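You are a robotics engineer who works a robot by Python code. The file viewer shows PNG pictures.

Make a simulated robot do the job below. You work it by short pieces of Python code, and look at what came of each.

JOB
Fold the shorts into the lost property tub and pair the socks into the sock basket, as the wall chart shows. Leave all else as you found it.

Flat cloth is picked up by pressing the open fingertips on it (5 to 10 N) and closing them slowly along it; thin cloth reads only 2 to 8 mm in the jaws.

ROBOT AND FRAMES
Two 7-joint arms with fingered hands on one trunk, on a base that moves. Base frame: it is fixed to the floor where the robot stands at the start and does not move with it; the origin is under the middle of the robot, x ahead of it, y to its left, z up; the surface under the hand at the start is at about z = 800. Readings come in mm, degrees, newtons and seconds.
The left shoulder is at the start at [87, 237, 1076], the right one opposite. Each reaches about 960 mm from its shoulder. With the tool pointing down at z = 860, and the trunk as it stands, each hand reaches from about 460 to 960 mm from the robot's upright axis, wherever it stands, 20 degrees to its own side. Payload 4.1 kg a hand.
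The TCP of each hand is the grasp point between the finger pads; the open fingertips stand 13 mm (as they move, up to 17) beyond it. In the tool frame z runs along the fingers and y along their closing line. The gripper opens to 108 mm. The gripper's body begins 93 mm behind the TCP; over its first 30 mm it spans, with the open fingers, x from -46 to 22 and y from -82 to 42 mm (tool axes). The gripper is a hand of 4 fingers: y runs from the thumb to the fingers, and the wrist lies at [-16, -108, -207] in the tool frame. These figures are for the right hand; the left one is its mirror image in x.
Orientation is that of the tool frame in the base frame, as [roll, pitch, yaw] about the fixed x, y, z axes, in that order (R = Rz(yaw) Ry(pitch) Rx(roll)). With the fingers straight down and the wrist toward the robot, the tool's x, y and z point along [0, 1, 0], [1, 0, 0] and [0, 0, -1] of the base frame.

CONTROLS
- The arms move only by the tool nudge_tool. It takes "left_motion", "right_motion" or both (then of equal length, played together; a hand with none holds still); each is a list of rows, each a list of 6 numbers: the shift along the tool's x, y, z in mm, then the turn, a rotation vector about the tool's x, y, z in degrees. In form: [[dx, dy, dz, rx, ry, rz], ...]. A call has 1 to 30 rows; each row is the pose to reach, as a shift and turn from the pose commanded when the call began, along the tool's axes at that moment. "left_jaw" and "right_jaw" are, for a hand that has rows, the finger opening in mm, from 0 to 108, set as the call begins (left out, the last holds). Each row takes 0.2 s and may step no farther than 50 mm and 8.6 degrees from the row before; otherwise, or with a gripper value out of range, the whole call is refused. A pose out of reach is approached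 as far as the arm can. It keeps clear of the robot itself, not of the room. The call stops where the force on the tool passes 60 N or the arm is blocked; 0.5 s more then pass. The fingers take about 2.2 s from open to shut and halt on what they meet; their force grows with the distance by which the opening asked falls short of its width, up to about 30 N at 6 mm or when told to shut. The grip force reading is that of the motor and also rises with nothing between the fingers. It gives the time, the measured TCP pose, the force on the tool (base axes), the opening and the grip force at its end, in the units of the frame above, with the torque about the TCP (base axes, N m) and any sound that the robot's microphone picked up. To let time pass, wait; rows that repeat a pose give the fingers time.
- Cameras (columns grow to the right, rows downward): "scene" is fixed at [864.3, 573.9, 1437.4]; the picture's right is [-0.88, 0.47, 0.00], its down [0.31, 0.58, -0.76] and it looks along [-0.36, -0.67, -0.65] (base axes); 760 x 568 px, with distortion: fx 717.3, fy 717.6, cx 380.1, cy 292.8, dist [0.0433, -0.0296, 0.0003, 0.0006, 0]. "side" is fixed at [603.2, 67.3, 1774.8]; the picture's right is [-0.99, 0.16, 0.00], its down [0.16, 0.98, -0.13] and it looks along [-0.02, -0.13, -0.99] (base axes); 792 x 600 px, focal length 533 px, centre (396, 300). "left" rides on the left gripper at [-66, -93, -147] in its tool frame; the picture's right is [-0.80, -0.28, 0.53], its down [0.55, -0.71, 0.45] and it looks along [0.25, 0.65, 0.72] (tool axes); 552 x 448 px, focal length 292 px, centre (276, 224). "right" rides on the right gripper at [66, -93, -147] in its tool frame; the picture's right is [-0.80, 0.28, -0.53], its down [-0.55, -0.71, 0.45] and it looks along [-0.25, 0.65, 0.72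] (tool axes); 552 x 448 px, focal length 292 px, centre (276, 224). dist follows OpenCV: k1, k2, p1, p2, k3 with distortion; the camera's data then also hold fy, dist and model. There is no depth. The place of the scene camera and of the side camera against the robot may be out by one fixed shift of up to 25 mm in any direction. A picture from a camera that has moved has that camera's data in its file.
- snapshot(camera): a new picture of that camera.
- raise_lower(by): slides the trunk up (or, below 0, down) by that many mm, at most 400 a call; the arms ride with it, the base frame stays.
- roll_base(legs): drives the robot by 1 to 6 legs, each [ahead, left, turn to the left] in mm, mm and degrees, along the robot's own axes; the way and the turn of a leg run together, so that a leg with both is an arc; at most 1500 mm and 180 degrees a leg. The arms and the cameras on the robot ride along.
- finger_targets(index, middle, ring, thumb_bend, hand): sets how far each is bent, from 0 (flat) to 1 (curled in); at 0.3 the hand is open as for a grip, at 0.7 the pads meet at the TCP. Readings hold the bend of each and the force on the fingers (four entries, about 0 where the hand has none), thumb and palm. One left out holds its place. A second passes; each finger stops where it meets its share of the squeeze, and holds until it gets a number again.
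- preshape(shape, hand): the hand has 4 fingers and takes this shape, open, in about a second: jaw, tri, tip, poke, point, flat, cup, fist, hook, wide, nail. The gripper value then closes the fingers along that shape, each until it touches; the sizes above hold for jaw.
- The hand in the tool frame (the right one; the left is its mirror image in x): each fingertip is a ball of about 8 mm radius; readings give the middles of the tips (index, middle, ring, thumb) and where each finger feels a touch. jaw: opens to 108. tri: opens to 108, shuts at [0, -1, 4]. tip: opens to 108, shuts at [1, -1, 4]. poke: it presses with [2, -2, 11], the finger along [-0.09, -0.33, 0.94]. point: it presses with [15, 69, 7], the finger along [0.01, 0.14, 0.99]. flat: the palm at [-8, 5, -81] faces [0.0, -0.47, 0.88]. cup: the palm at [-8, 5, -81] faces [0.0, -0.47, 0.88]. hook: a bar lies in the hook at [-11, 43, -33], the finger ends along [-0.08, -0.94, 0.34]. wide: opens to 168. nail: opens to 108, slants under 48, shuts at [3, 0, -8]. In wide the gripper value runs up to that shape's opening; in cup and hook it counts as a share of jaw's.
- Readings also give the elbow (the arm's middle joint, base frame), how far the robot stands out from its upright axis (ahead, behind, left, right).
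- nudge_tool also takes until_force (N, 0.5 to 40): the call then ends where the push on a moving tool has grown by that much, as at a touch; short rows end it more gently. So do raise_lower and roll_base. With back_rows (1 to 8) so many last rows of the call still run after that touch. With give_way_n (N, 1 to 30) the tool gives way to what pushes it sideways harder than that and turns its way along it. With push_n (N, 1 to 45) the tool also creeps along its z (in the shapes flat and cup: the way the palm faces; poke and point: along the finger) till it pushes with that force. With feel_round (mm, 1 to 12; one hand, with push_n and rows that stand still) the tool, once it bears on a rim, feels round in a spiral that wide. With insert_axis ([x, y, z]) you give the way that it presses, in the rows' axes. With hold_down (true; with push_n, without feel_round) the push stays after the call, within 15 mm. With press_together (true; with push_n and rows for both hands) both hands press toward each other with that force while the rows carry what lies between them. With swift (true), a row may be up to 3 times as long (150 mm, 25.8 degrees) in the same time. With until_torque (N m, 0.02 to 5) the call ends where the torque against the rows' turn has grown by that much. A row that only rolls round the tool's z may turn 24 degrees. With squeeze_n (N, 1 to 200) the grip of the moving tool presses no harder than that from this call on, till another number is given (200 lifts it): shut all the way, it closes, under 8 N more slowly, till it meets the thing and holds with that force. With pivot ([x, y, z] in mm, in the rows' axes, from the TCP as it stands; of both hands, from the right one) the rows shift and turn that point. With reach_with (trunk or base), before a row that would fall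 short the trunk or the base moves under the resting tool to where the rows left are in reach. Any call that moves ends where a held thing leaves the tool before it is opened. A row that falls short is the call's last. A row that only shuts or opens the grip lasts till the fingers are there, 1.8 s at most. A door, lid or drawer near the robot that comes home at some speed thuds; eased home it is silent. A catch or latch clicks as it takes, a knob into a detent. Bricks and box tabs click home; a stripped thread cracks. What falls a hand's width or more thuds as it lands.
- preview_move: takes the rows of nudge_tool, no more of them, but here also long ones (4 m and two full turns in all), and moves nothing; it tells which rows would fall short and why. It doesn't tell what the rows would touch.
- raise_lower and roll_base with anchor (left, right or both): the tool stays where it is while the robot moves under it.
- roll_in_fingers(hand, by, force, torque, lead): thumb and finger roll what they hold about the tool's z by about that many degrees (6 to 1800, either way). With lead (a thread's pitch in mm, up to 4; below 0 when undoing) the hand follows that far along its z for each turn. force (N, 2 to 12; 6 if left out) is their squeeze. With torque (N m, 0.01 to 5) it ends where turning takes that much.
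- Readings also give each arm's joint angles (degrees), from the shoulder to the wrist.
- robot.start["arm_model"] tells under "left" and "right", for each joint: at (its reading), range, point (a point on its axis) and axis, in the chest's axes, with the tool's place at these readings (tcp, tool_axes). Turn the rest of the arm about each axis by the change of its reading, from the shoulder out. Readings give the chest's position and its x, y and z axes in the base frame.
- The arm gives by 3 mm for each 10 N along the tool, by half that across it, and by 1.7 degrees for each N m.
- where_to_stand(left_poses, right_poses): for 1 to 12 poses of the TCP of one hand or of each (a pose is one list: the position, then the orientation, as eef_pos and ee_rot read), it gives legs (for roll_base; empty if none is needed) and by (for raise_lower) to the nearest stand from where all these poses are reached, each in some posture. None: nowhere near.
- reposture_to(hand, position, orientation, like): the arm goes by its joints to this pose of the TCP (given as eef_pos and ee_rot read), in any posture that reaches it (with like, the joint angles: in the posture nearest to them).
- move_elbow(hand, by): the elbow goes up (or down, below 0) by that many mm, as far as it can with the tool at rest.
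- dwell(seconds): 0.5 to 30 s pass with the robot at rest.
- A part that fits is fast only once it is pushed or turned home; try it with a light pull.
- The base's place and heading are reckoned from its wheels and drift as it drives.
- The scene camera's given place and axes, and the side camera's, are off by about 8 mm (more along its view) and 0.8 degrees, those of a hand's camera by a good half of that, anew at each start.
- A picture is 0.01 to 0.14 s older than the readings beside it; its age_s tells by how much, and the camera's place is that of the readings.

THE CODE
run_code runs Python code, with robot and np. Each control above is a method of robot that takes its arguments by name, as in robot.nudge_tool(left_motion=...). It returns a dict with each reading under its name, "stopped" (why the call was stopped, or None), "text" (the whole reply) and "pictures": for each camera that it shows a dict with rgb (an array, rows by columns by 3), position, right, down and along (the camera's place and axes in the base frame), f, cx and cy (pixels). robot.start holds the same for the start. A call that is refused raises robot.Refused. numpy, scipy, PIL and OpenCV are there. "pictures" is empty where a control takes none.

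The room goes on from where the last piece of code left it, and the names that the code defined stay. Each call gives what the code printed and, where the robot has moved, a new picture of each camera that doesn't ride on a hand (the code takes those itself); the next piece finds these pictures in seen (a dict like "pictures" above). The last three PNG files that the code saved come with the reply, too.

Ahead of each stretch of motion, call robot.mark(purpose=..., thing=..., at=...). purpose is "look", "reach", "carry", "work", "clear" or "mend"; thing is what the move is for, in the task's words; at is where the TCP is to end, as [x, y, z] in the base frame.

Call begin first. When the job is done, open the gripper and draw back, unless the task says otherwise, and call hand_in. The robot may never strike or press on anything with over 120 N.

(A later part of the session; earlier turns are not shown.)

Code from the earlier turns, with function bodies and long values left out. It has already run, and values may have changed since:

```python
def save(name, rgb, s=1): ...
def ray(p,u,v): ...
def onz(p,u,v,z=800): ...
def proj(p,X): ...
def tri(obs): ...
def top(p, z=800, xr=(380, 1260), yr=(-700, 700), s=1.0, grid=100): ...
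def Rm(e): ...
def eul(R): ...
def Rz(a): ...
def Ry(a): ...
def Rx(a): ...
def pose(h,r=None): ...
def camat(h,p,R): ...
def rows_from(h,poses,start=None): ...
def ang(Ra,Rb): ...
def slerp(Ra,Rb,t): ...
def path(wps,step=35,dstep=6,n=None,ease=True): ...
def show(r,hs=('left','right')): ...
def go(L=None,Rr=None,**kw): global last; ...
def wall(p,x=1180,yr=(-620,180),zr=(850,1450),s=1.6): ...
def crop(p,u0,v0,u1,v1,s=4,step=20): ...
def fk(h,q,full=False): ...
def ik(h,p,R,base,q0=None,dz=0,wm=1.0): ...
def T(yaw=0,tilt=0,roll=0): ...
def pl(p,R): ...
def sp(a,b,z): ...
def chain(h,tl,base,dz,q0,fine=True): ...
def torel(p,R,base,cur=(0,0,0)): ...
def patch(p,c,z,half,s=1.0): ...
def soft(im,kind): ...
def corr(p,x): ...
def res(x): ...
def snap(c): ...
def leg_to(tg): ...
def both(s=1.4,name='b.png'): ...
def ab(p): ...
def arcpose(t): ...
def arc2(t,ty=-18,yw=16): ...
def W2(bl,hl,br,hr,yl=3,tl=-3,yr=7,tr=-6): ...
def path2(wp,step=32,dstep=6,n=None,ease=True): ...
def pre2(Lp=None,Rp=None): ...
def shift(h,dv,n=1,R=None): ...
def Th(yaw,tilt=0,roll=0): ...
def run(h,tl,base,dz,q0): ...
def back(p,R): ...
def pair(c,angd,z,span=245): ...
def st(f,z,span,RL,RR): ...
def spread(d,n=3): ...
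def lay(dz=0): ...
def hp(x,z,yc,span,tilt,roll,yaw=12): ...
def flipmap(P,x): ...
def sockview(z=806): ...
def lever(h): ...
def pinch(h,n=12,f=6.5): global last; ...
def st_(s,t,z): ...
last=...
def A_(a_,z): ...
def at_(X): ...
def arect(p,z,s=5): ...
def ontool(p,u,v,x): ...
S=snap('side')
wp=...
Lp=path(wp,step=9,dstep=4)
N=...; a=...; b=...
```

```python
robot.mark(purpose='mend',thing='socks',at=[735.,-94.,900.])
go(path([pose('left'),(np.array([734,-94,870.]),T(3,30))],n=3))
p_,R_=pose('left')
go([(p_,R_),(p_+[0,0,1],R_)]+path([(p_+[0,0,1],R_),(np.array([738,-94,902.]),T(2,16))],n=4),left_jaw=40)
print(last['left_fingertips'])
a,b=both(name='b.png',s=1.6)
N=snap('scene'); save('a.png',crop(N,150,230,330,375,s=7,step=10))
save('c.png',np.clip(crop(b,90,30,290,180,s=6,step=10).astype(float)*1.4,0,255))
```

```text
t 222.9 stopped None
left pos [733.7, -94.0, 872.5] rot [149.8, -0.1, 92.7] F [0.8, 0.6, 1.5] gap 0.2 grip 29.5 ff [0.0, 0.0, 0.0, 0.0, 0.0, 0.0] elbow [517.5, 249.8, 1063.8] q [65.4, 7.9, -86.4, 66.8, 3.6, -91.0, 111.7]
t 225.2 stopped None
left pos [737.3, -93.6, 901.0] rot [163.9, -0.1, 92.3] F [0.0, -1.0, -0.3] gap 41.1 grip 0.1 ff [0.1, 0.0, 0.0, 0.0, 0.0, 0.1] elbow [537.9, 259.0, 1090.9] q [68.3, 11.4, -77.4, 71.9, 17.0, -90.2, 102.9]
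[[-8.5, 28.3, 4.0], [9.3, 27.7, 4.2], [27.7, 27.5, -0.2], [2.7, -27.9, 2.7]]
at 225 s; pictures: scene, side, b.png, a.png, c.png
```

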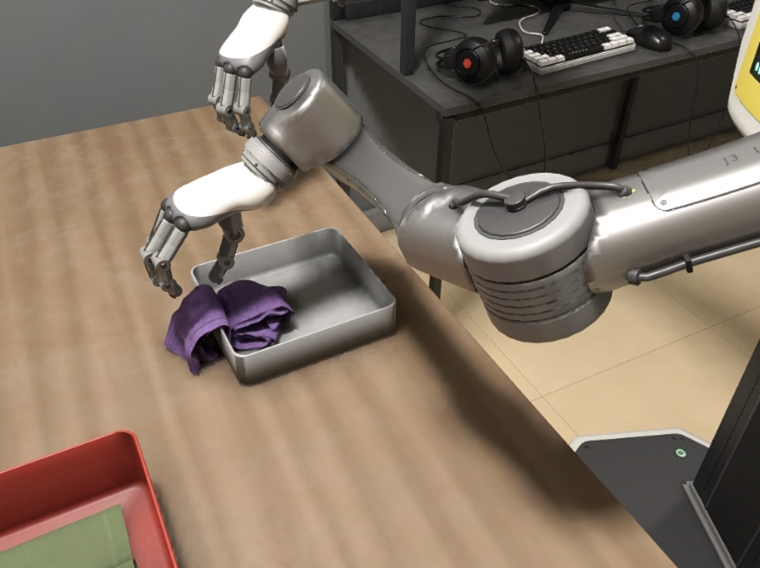

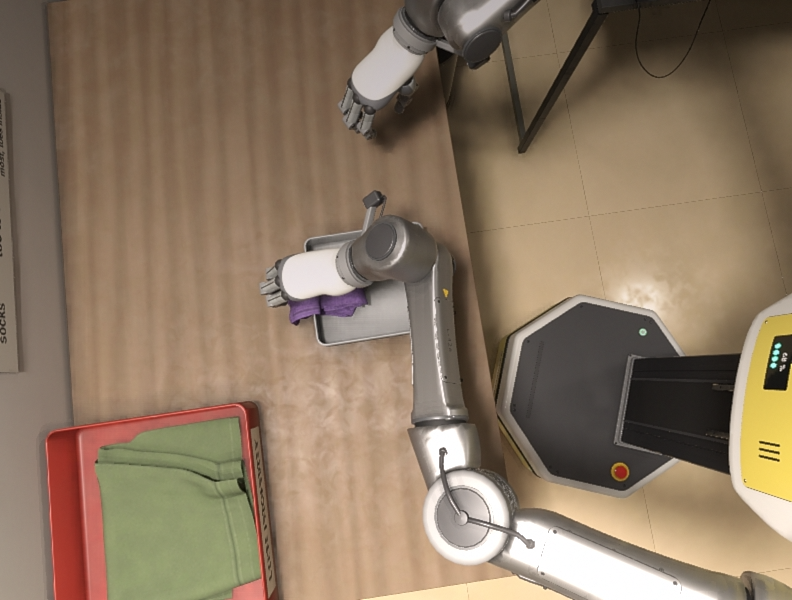

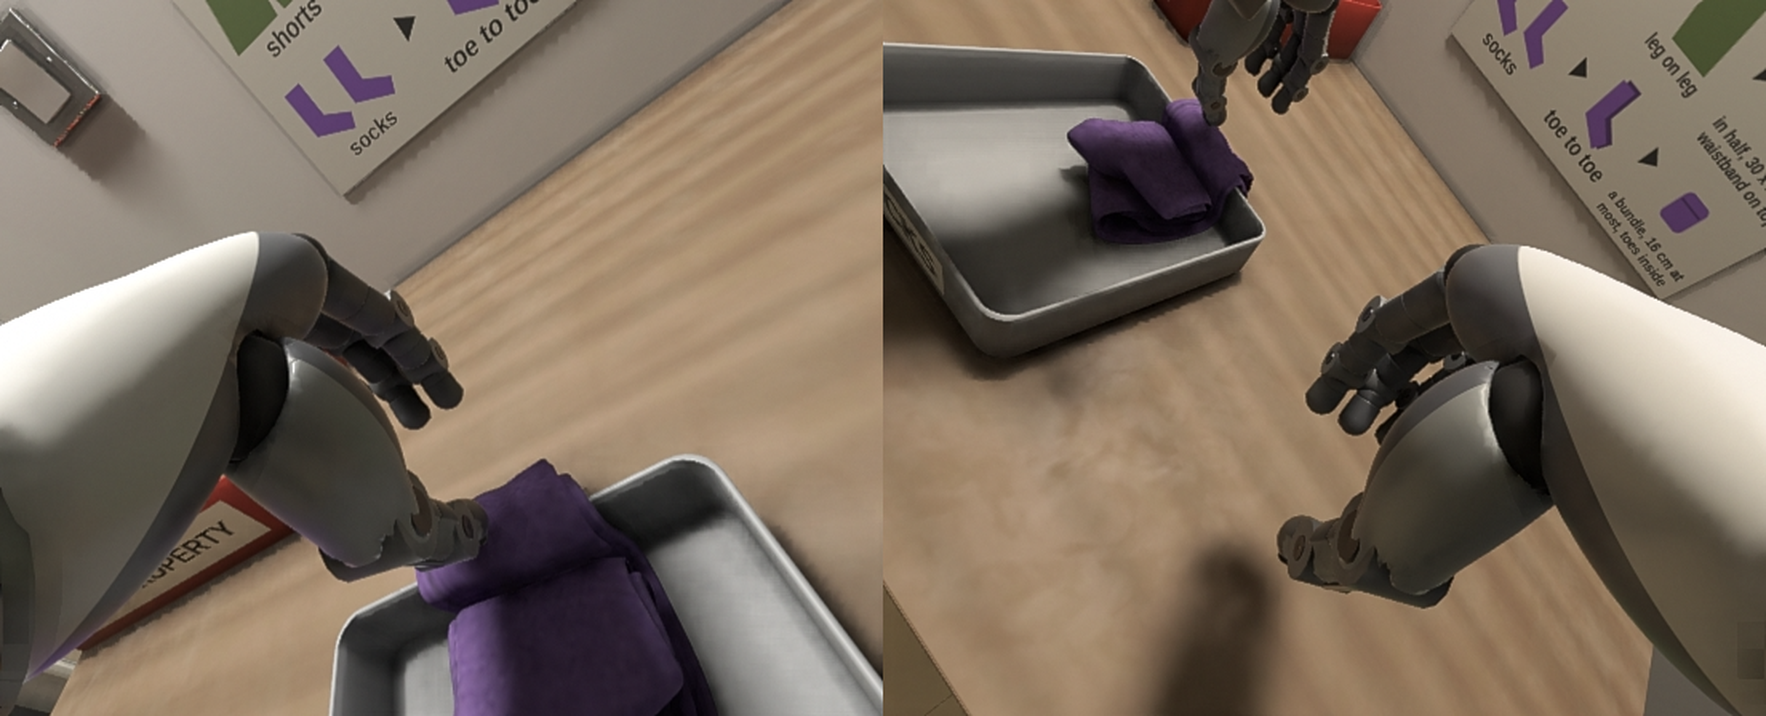

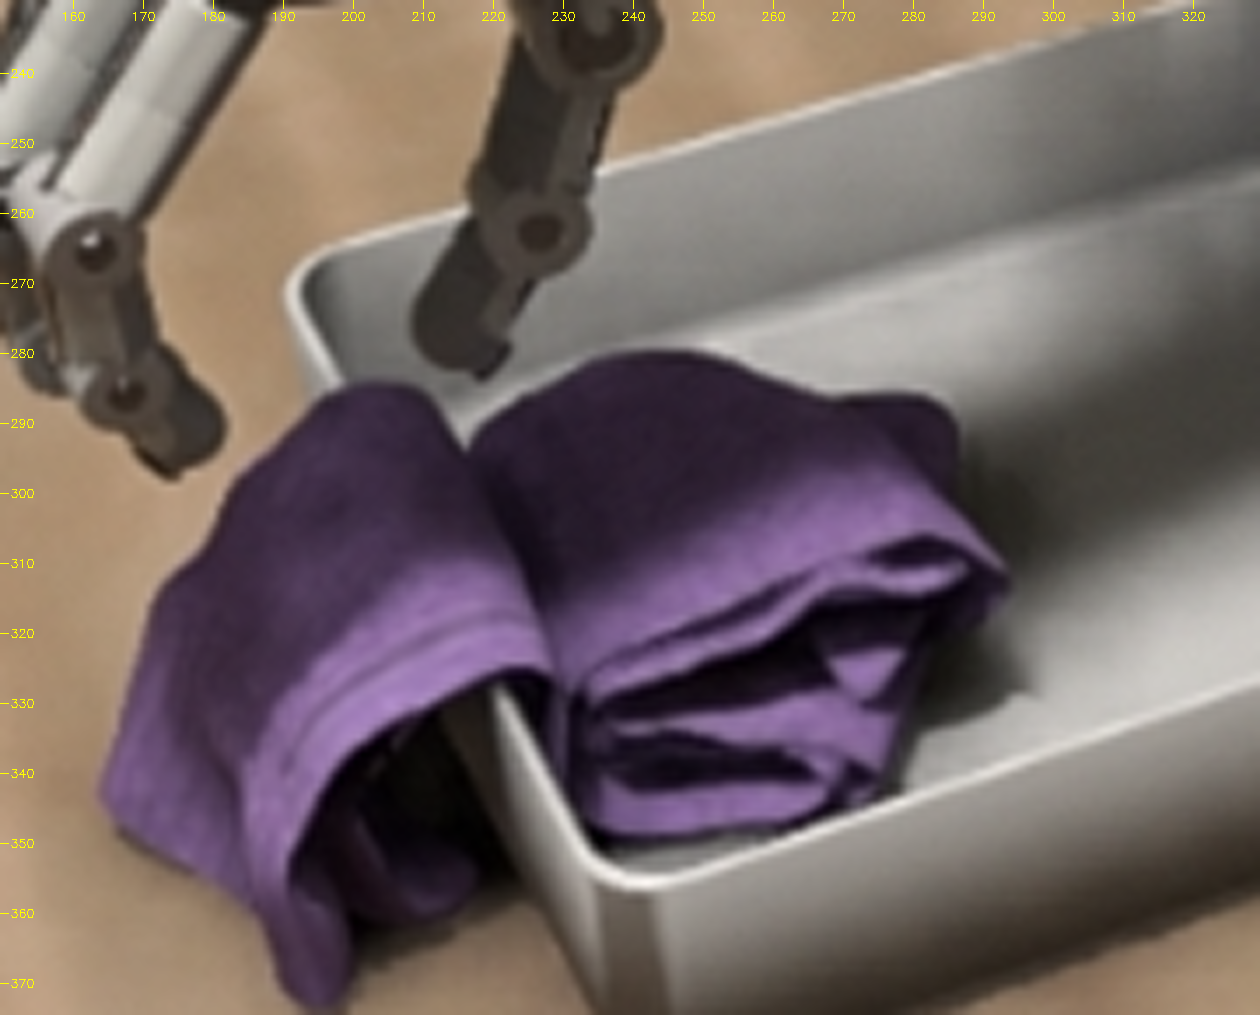

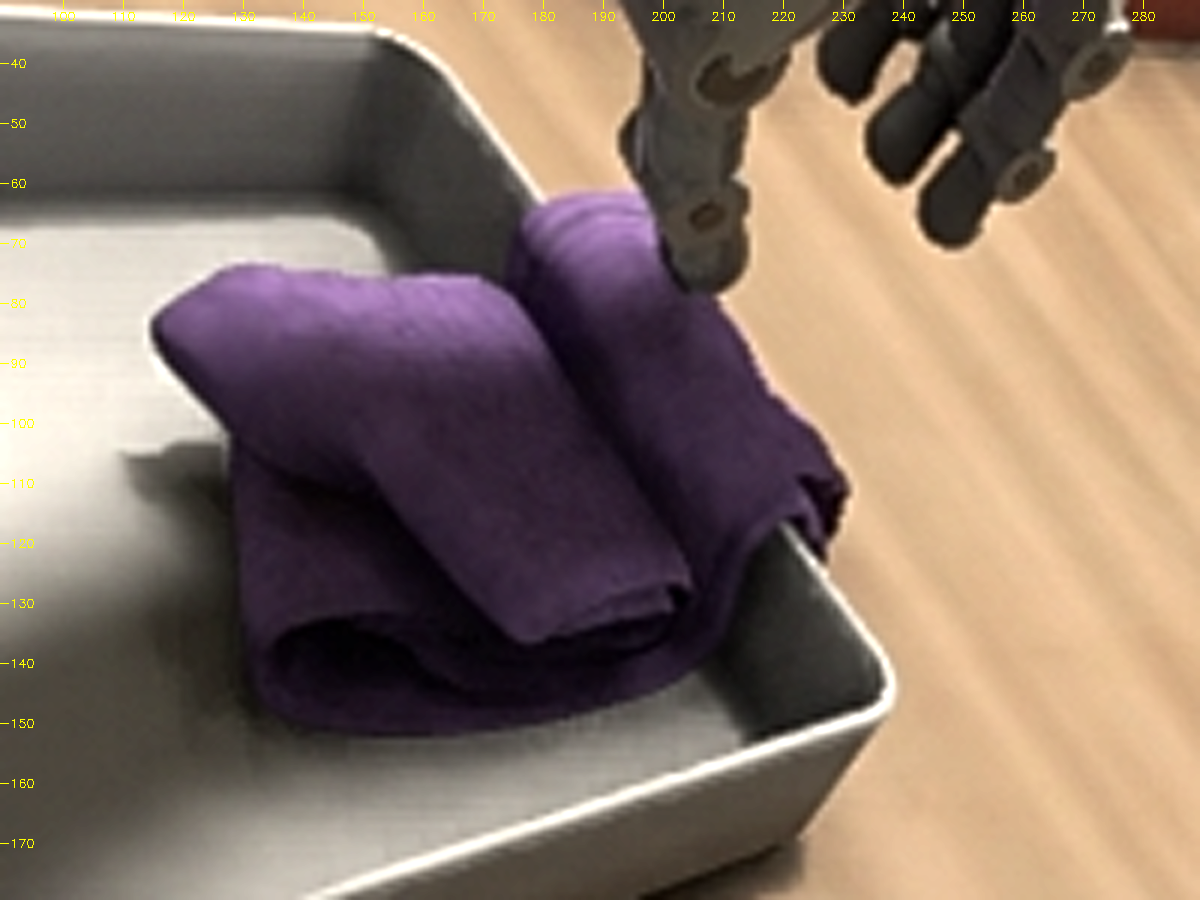

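```python
Rd=T(0,32)
def tcp_for(tipw,tipt,R): return np.array(tipw,float)-R@np.array(tipt,float)
P1=tcp_for([679,-86,856],[4,-43,3],Rd); P2=tcp_for([679,-86,822],[4,-43,3],Rd); P3=P2+[-70,0,4]
print(P1,P2)
Lp=path([pose('left'),(P1,Rd)],n=4)
if pre2(Lp+path([(P1,Rd),(P2,Rd),(P3,Rd)],step=20)):
    robot.mark(purpose='mend',thing='socks',at=[float(x) for x in P3])
    go(Lp,left_jaw=70)
    go(path([pose('left'),(P2,Rd)],n=5,ease=False),until_force=2.5)
    print(last['left_fingertips']); p_,R_=pose('left'); print('thumb',p_+R_@np.array(last['left_fingertips'][3]))
    a,b=both(name='b.png',s=1.6)
    N=snap('scene'); save('a.png',crop(N,150,230,330,375,s=7,step=10))
```

```text
[713.87631034 -90.         881.33067265] [713.87631034 -90.         847.33067265]
every row is in reach
t 226.6 stopped None
left pos [715.4, -90.8, 881.2] rot [147.9, 0.2, 89.7] F [-0.4, 0.2, -0.1] gap 69.1 grip 0.1 ff [0.0, 0.0, 0.0, 0.1, 0.1, 0.0] elbow [522.8, 265.2, 1066.5] q [65.3, 10.3, -88.0, 73.9, 1.4, -93.7, 112.3]
t 228.6 stopped stopped in row 5 (left hand): the force on the tool changed by as much as was asked; the commanded pose now lies on the row's line, as far along as the tool got
left pos [714.0, -89.5, 855.5] rot [148.2, 0.0, 90.2] F [-0.2, -0.1, 2.0] gap 69.8 grip 0.1 ff [0.0, 0.1, 0.1, 0.1, 0.1, 0.0] elbow [516.9, 259.5, 1051.2] q [63.2, 8.6, -88.9, 70.1, 0.1, -91.9, 113.6]
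[[-9.1, 41.5, 5.1], [9.9, 42.7, 4.8], [28.2, 43.2, 0.6], [3.4, -42.9, 2.6]]
thumb [678.89803411 -86.22250876 830.68387537]
at 229 s; pictures: scene, side, b.png, a.png
```

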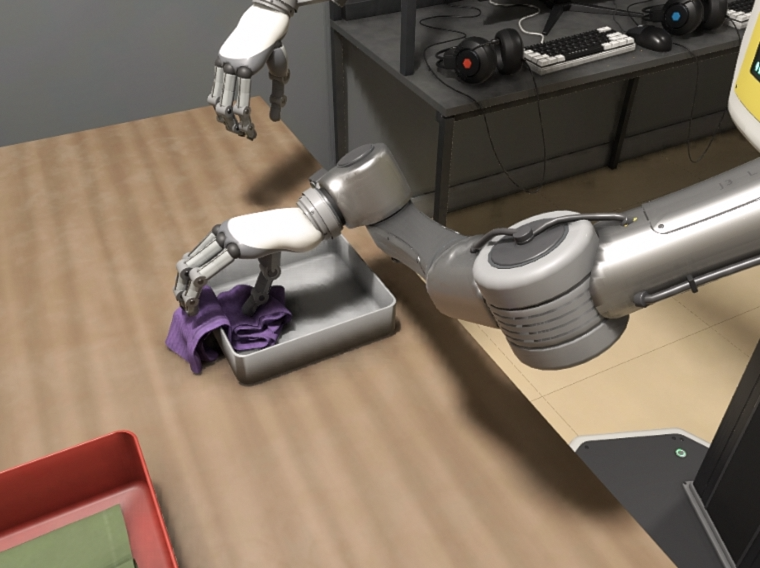

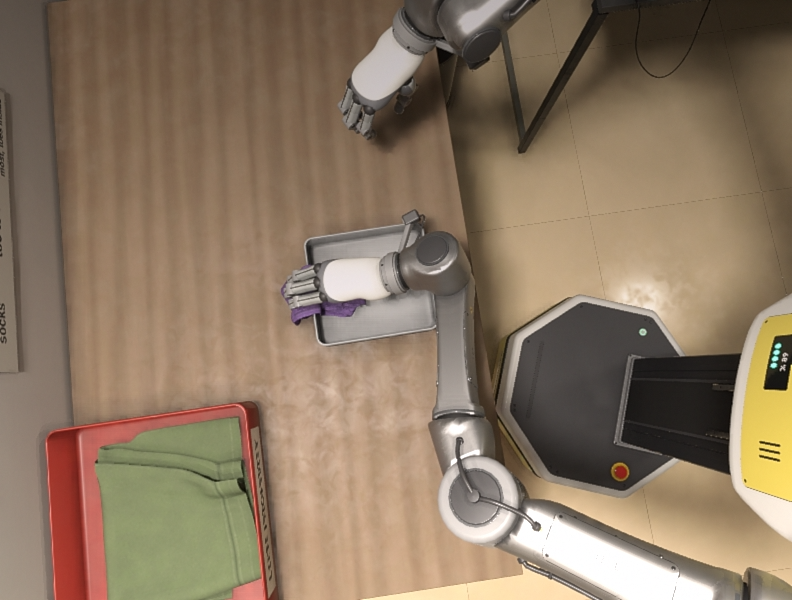

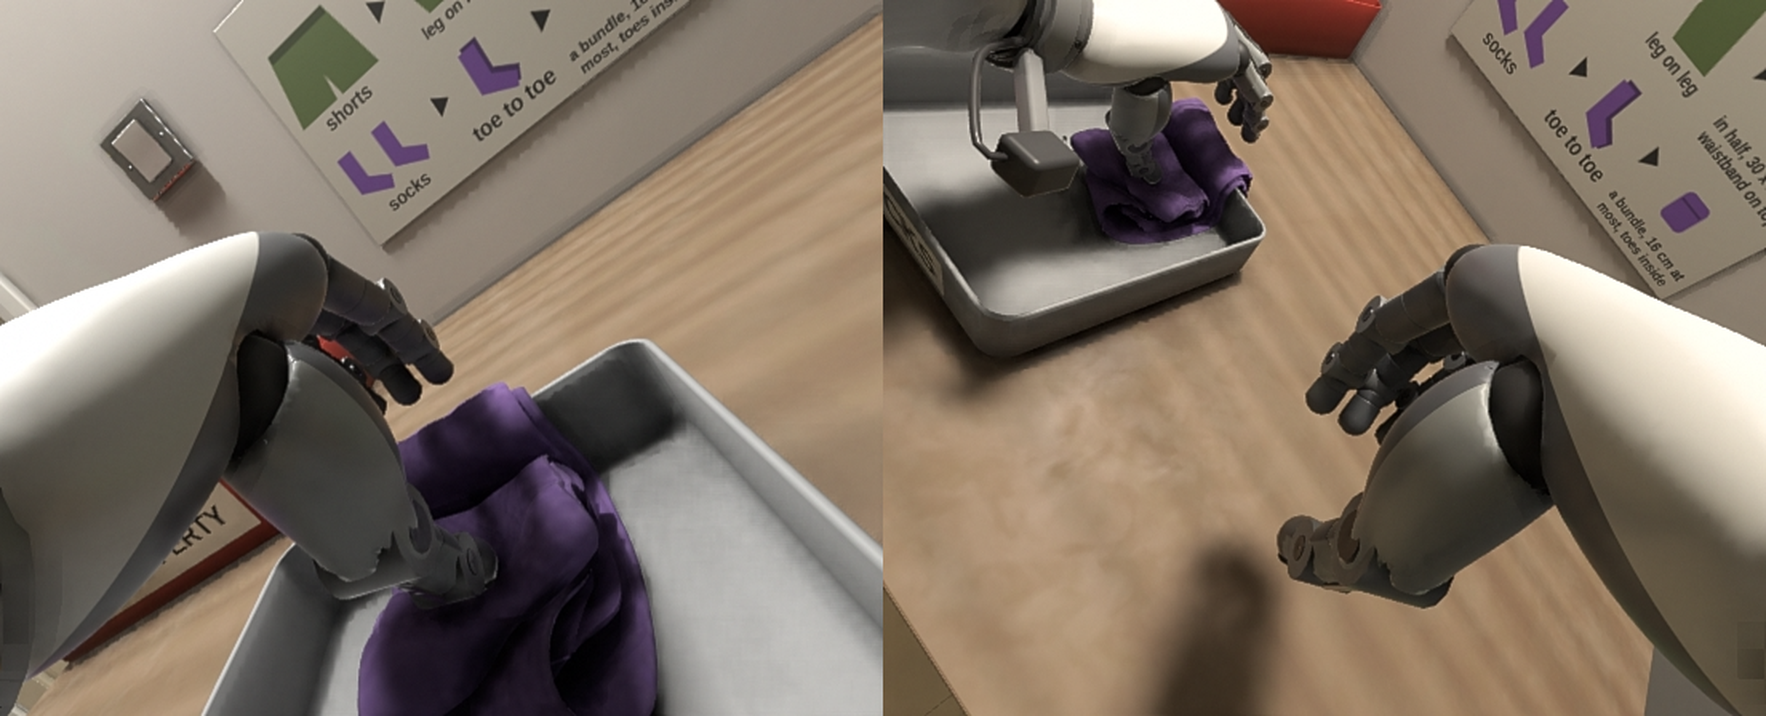

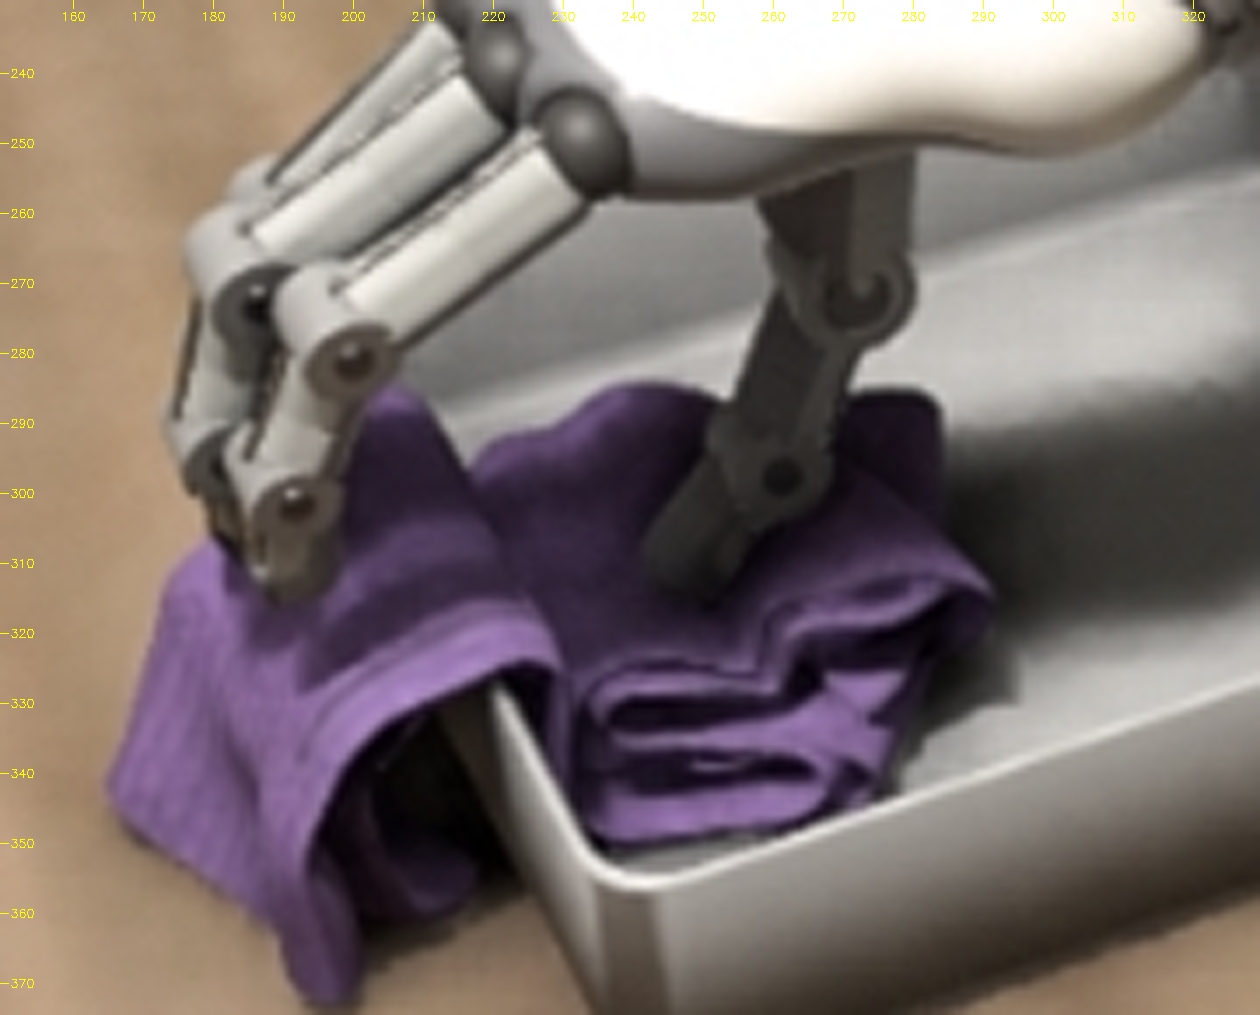

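```python
p_,R_=pose('left')
go(path([(p_,R_),(p_+[-6,0,-1.5],R_),(p_+[-52,0,-1.5],R_)],n=7))
a,b=both(name='b.png',s=1.6)
N=snap('scene'); save('a.png',crop(N,160,230,360,375,s=6,step=10))
save('c.png',np.clip(crop(b,50,30,270,180,s=5,step=10).astype(float)*1.4,0,255))
```

```text
t 230.5 stopped None
left pos [663.0, -87.8, 852.7] rot [148.1, 0.0, 90.3] F [1.7, -1.3, 4.3] gap 73.5 grip 0.0 ff [0.0, 0.1, 0.0, 0.0, 0.0, 0.0] elbow [502.6, 260.3, 1033.0] q [60.6, 7.4, -88.5, 76.3, -2.7, -99.4, 113.5]
at 231 s; pictures: scene, side, b.png, a.png, c.png
```

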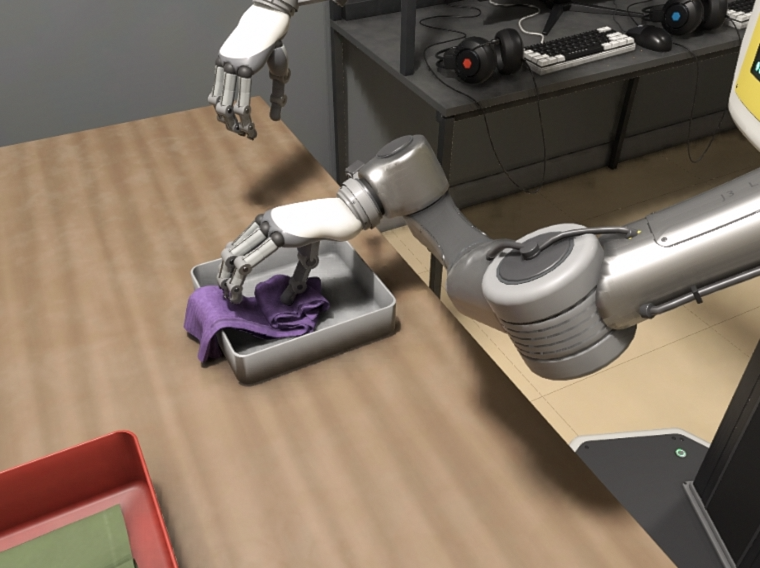

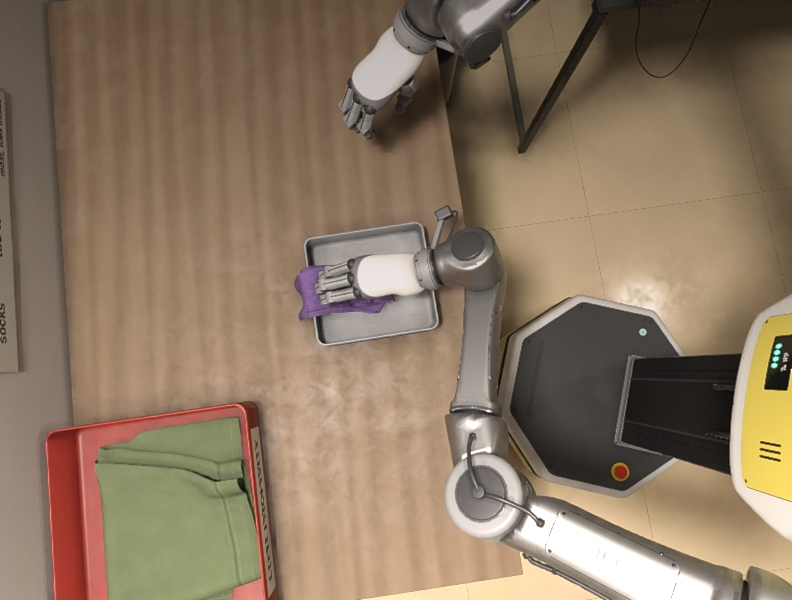

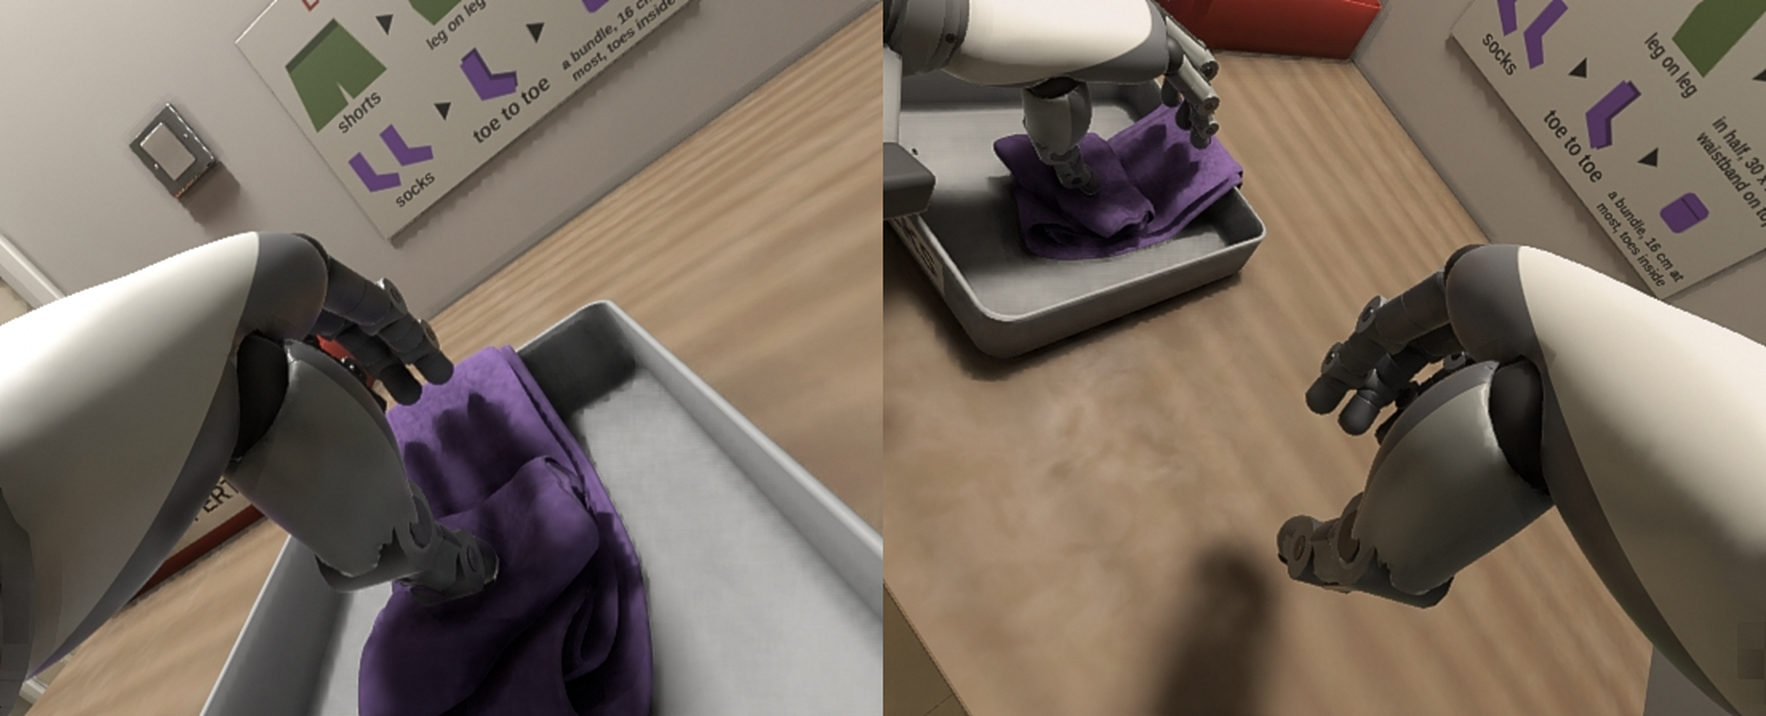

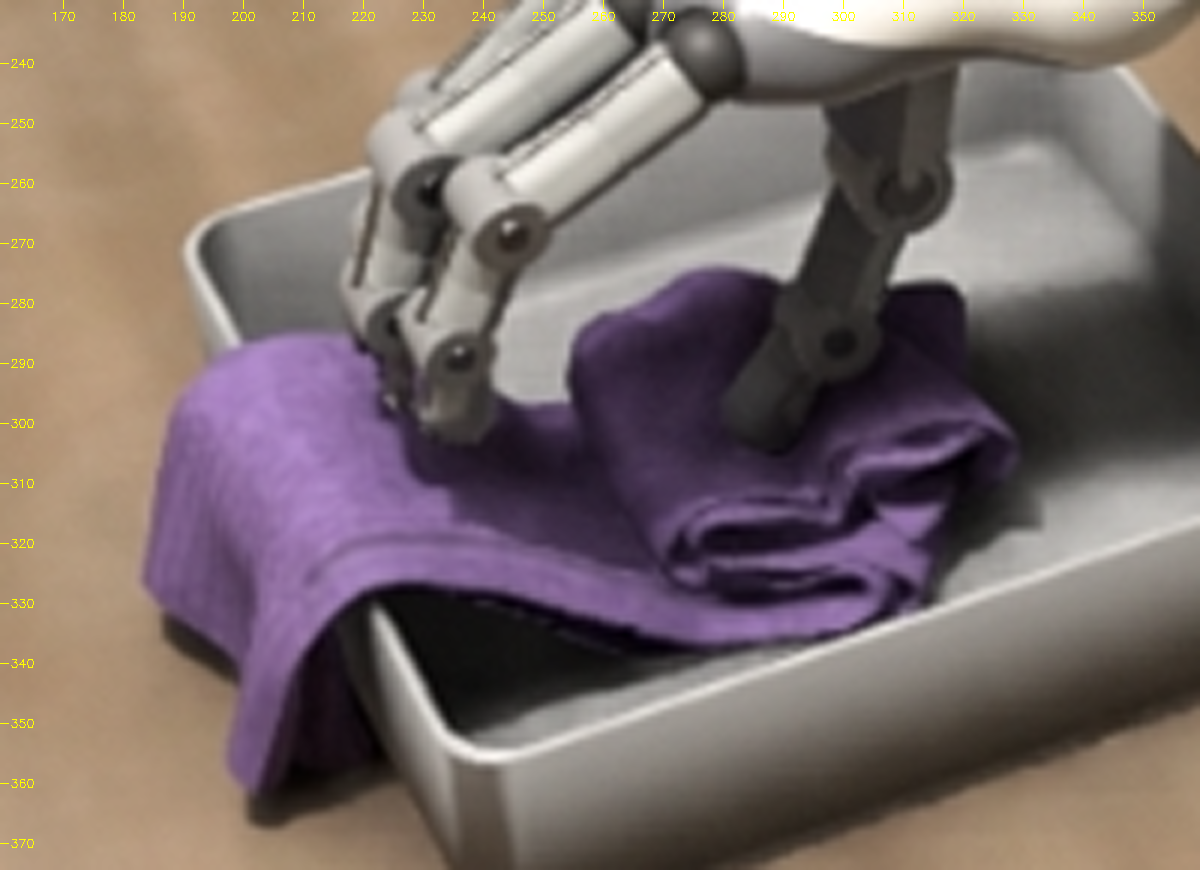

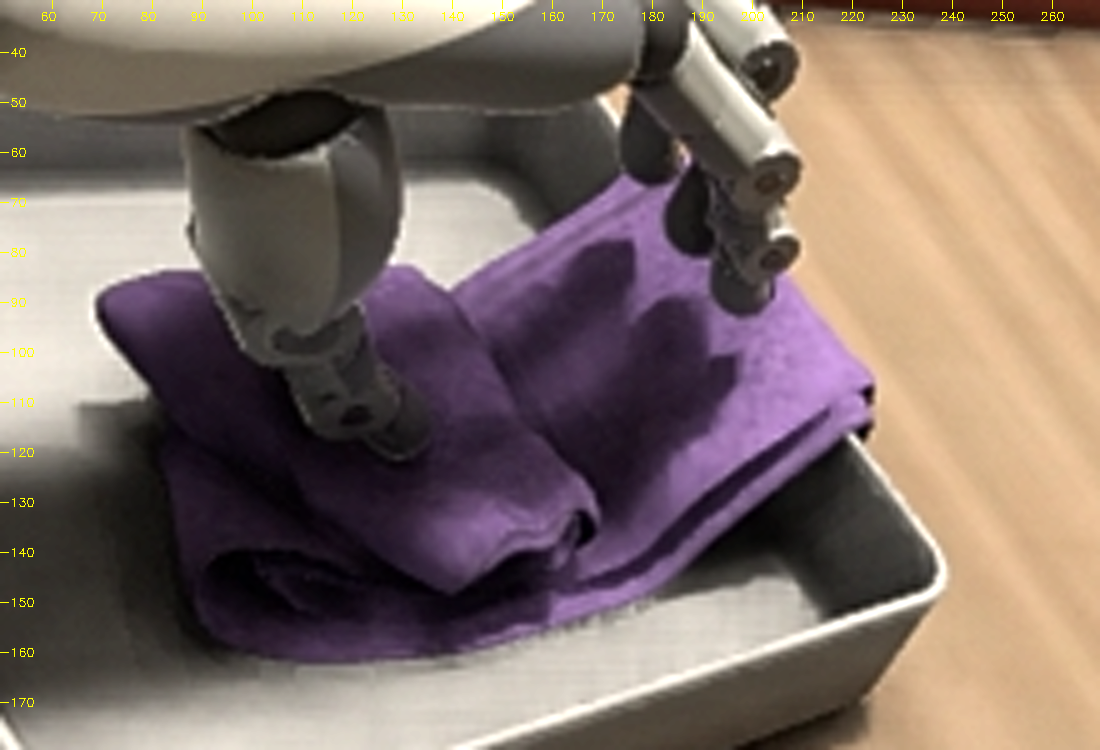

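```python
p_,R_=pose('left')
Lp=path([(p_,R_),(p_+[-30,-1,0.3],T(0,30))],n=4)
if pre2(Lp):
    go(Lp)
    a,b=both(name='b.png',s=1.6)
    N=snap('scene'); save('a.png',crop(N,160,230,360,375,s=6,step=10))
    save('c.png',np.clip(crop(b,30,30,250,180,s=5,step=10).astype(float)*1.4,0,255))
```

```text
every row is in reach
t 231.8 stopped None
left pos [632.0, -89.6, 853.6] rot [149.9, -0.4, 89.7] F [0.5, 0.3, 2.5] gap 70.3 grip 0.1 ff [0.0, 0.0, 0.0, 0.0, 0.0, 0.1] elbow [499.0, 259.5, 1030.7] q [60.0, 6.8, -88.5, 80.3, -1.8, -103.0, 113.0]
at 233 s; pictures: scene, side, b.png, a.png, c.png
```

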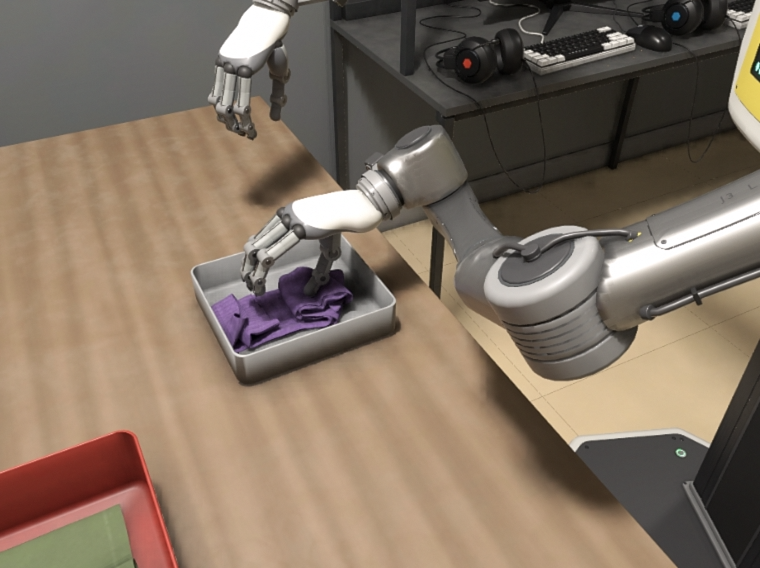

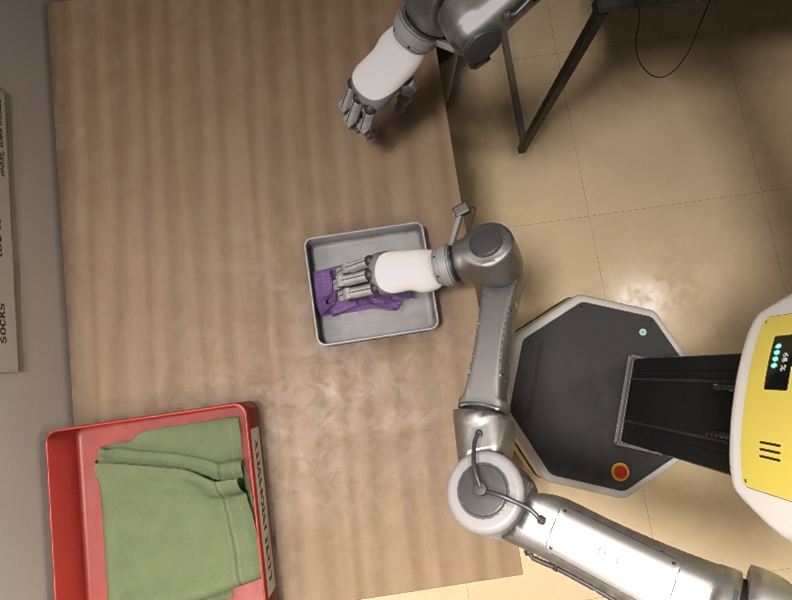

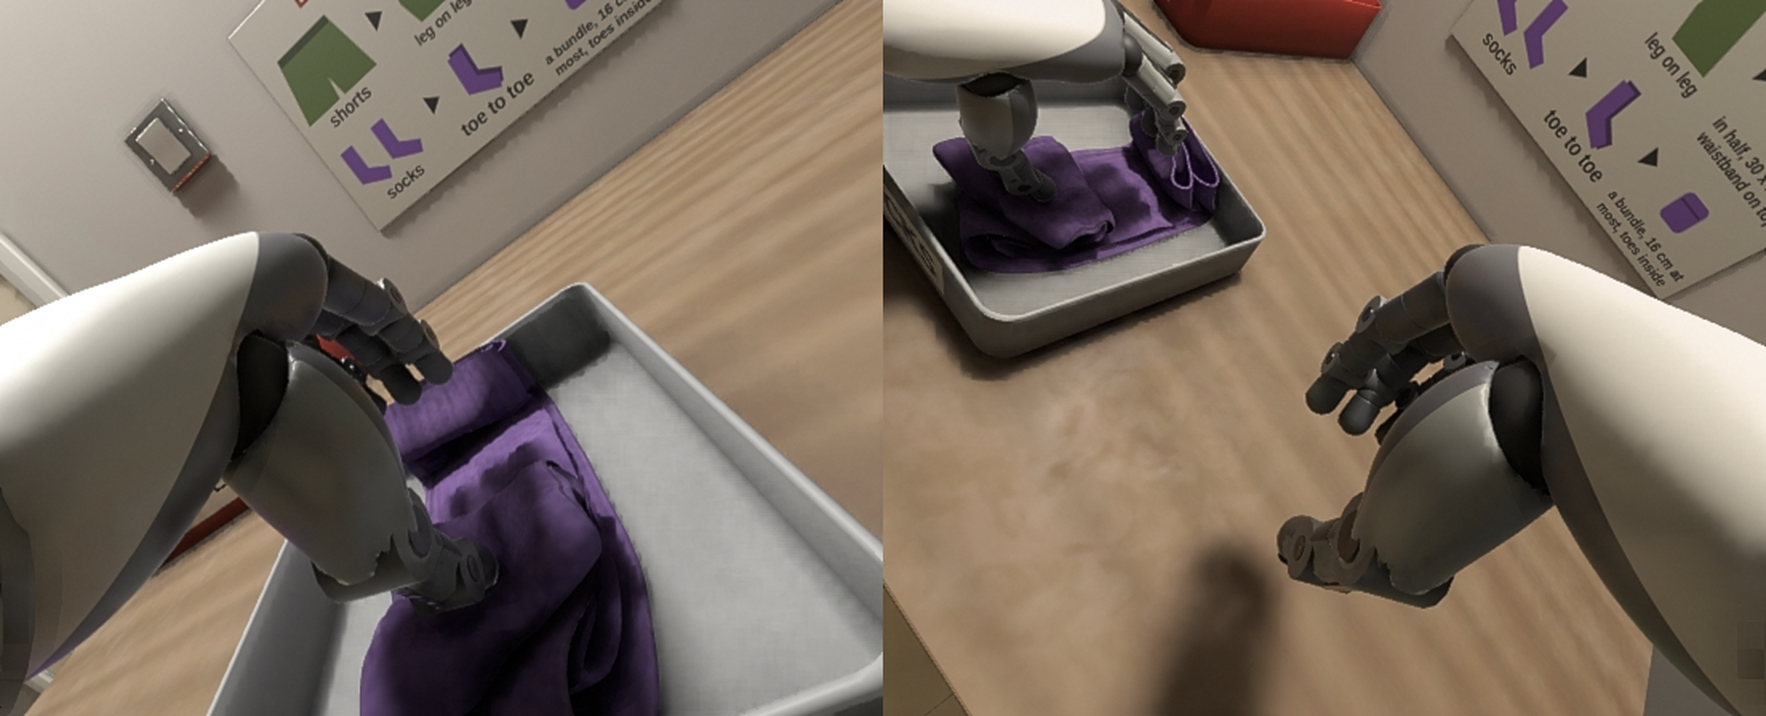

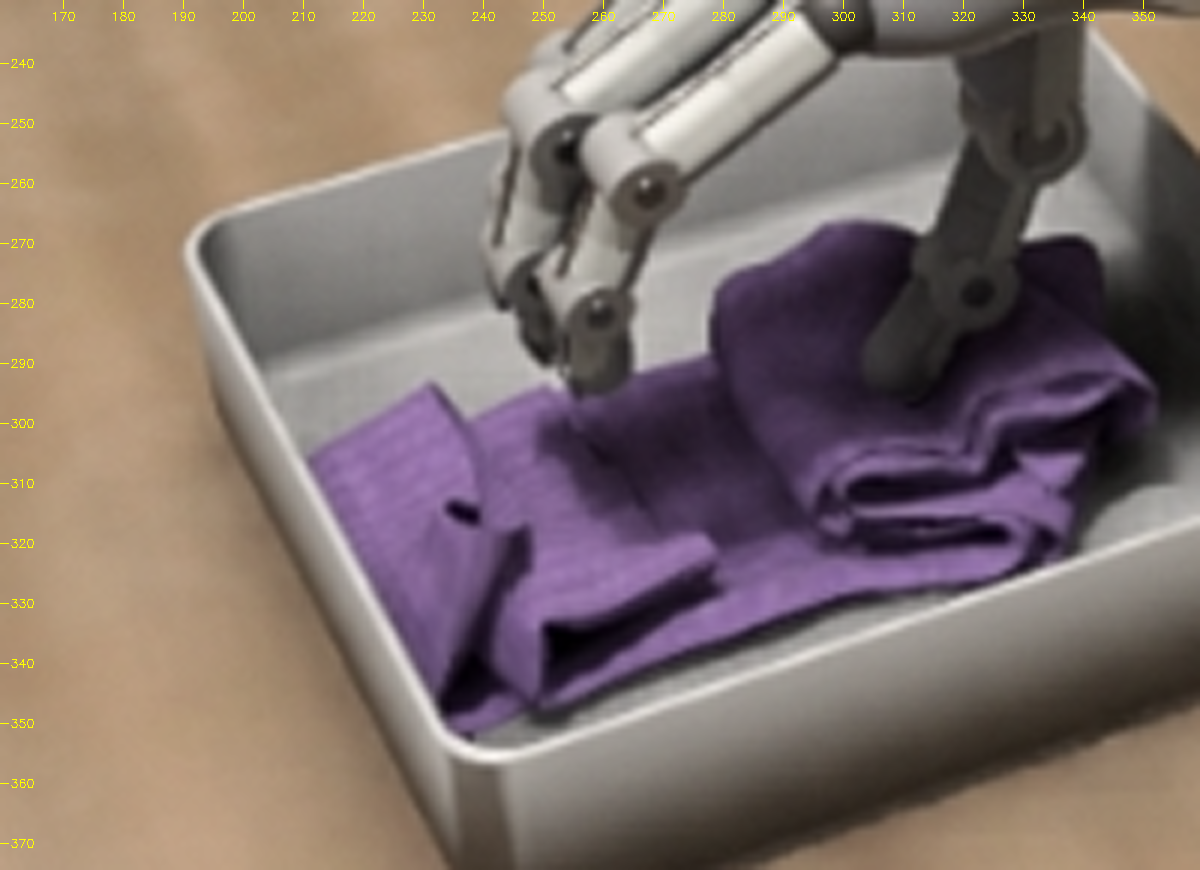

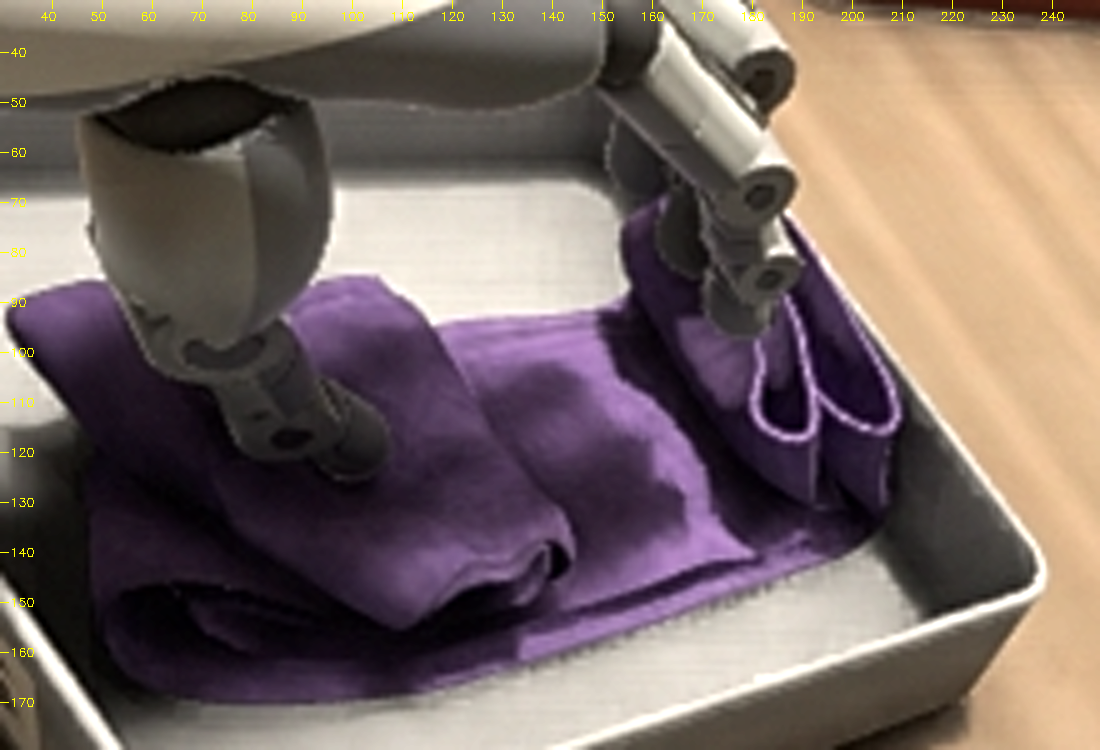

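```python
S=snap('side'); save('a.png',top(S,z=825,xr=(520,760),yr=(-180,0),s=5,grid=20))
save('b.png',np.clip(crop(a,225,190,375,340,s=7,step=10).astype(float)*1.7,0,255))
N=snap('scene'); save('c.png',crop(N,200,275,300,365,s=11,step=10))
for nm,ob in [('low R corner',[(N,231.5,293.5),(b,202,116)]),('low R corner2',[(N,211,306),(b,206,129)]),('up R corner',[(N,251,294),(b,186,117)]),('up L corner',[(N,277,319),(b,155,78)])]:
    X,e=tri(ob); print(nm,X.round(),e)
```

```text
low R corner [ 697. -116.  845.] [6.5, 6.5]
low R corner2 [ 718. -123.  823.] [0.4, 0.4]
up R corner [ 676. -110.  841.] [8.4, 8.4]
up L corner [669. -49. 843.] [11.8, 11.8]
at 233 s; pictures: a.png, b.png, c.png
```

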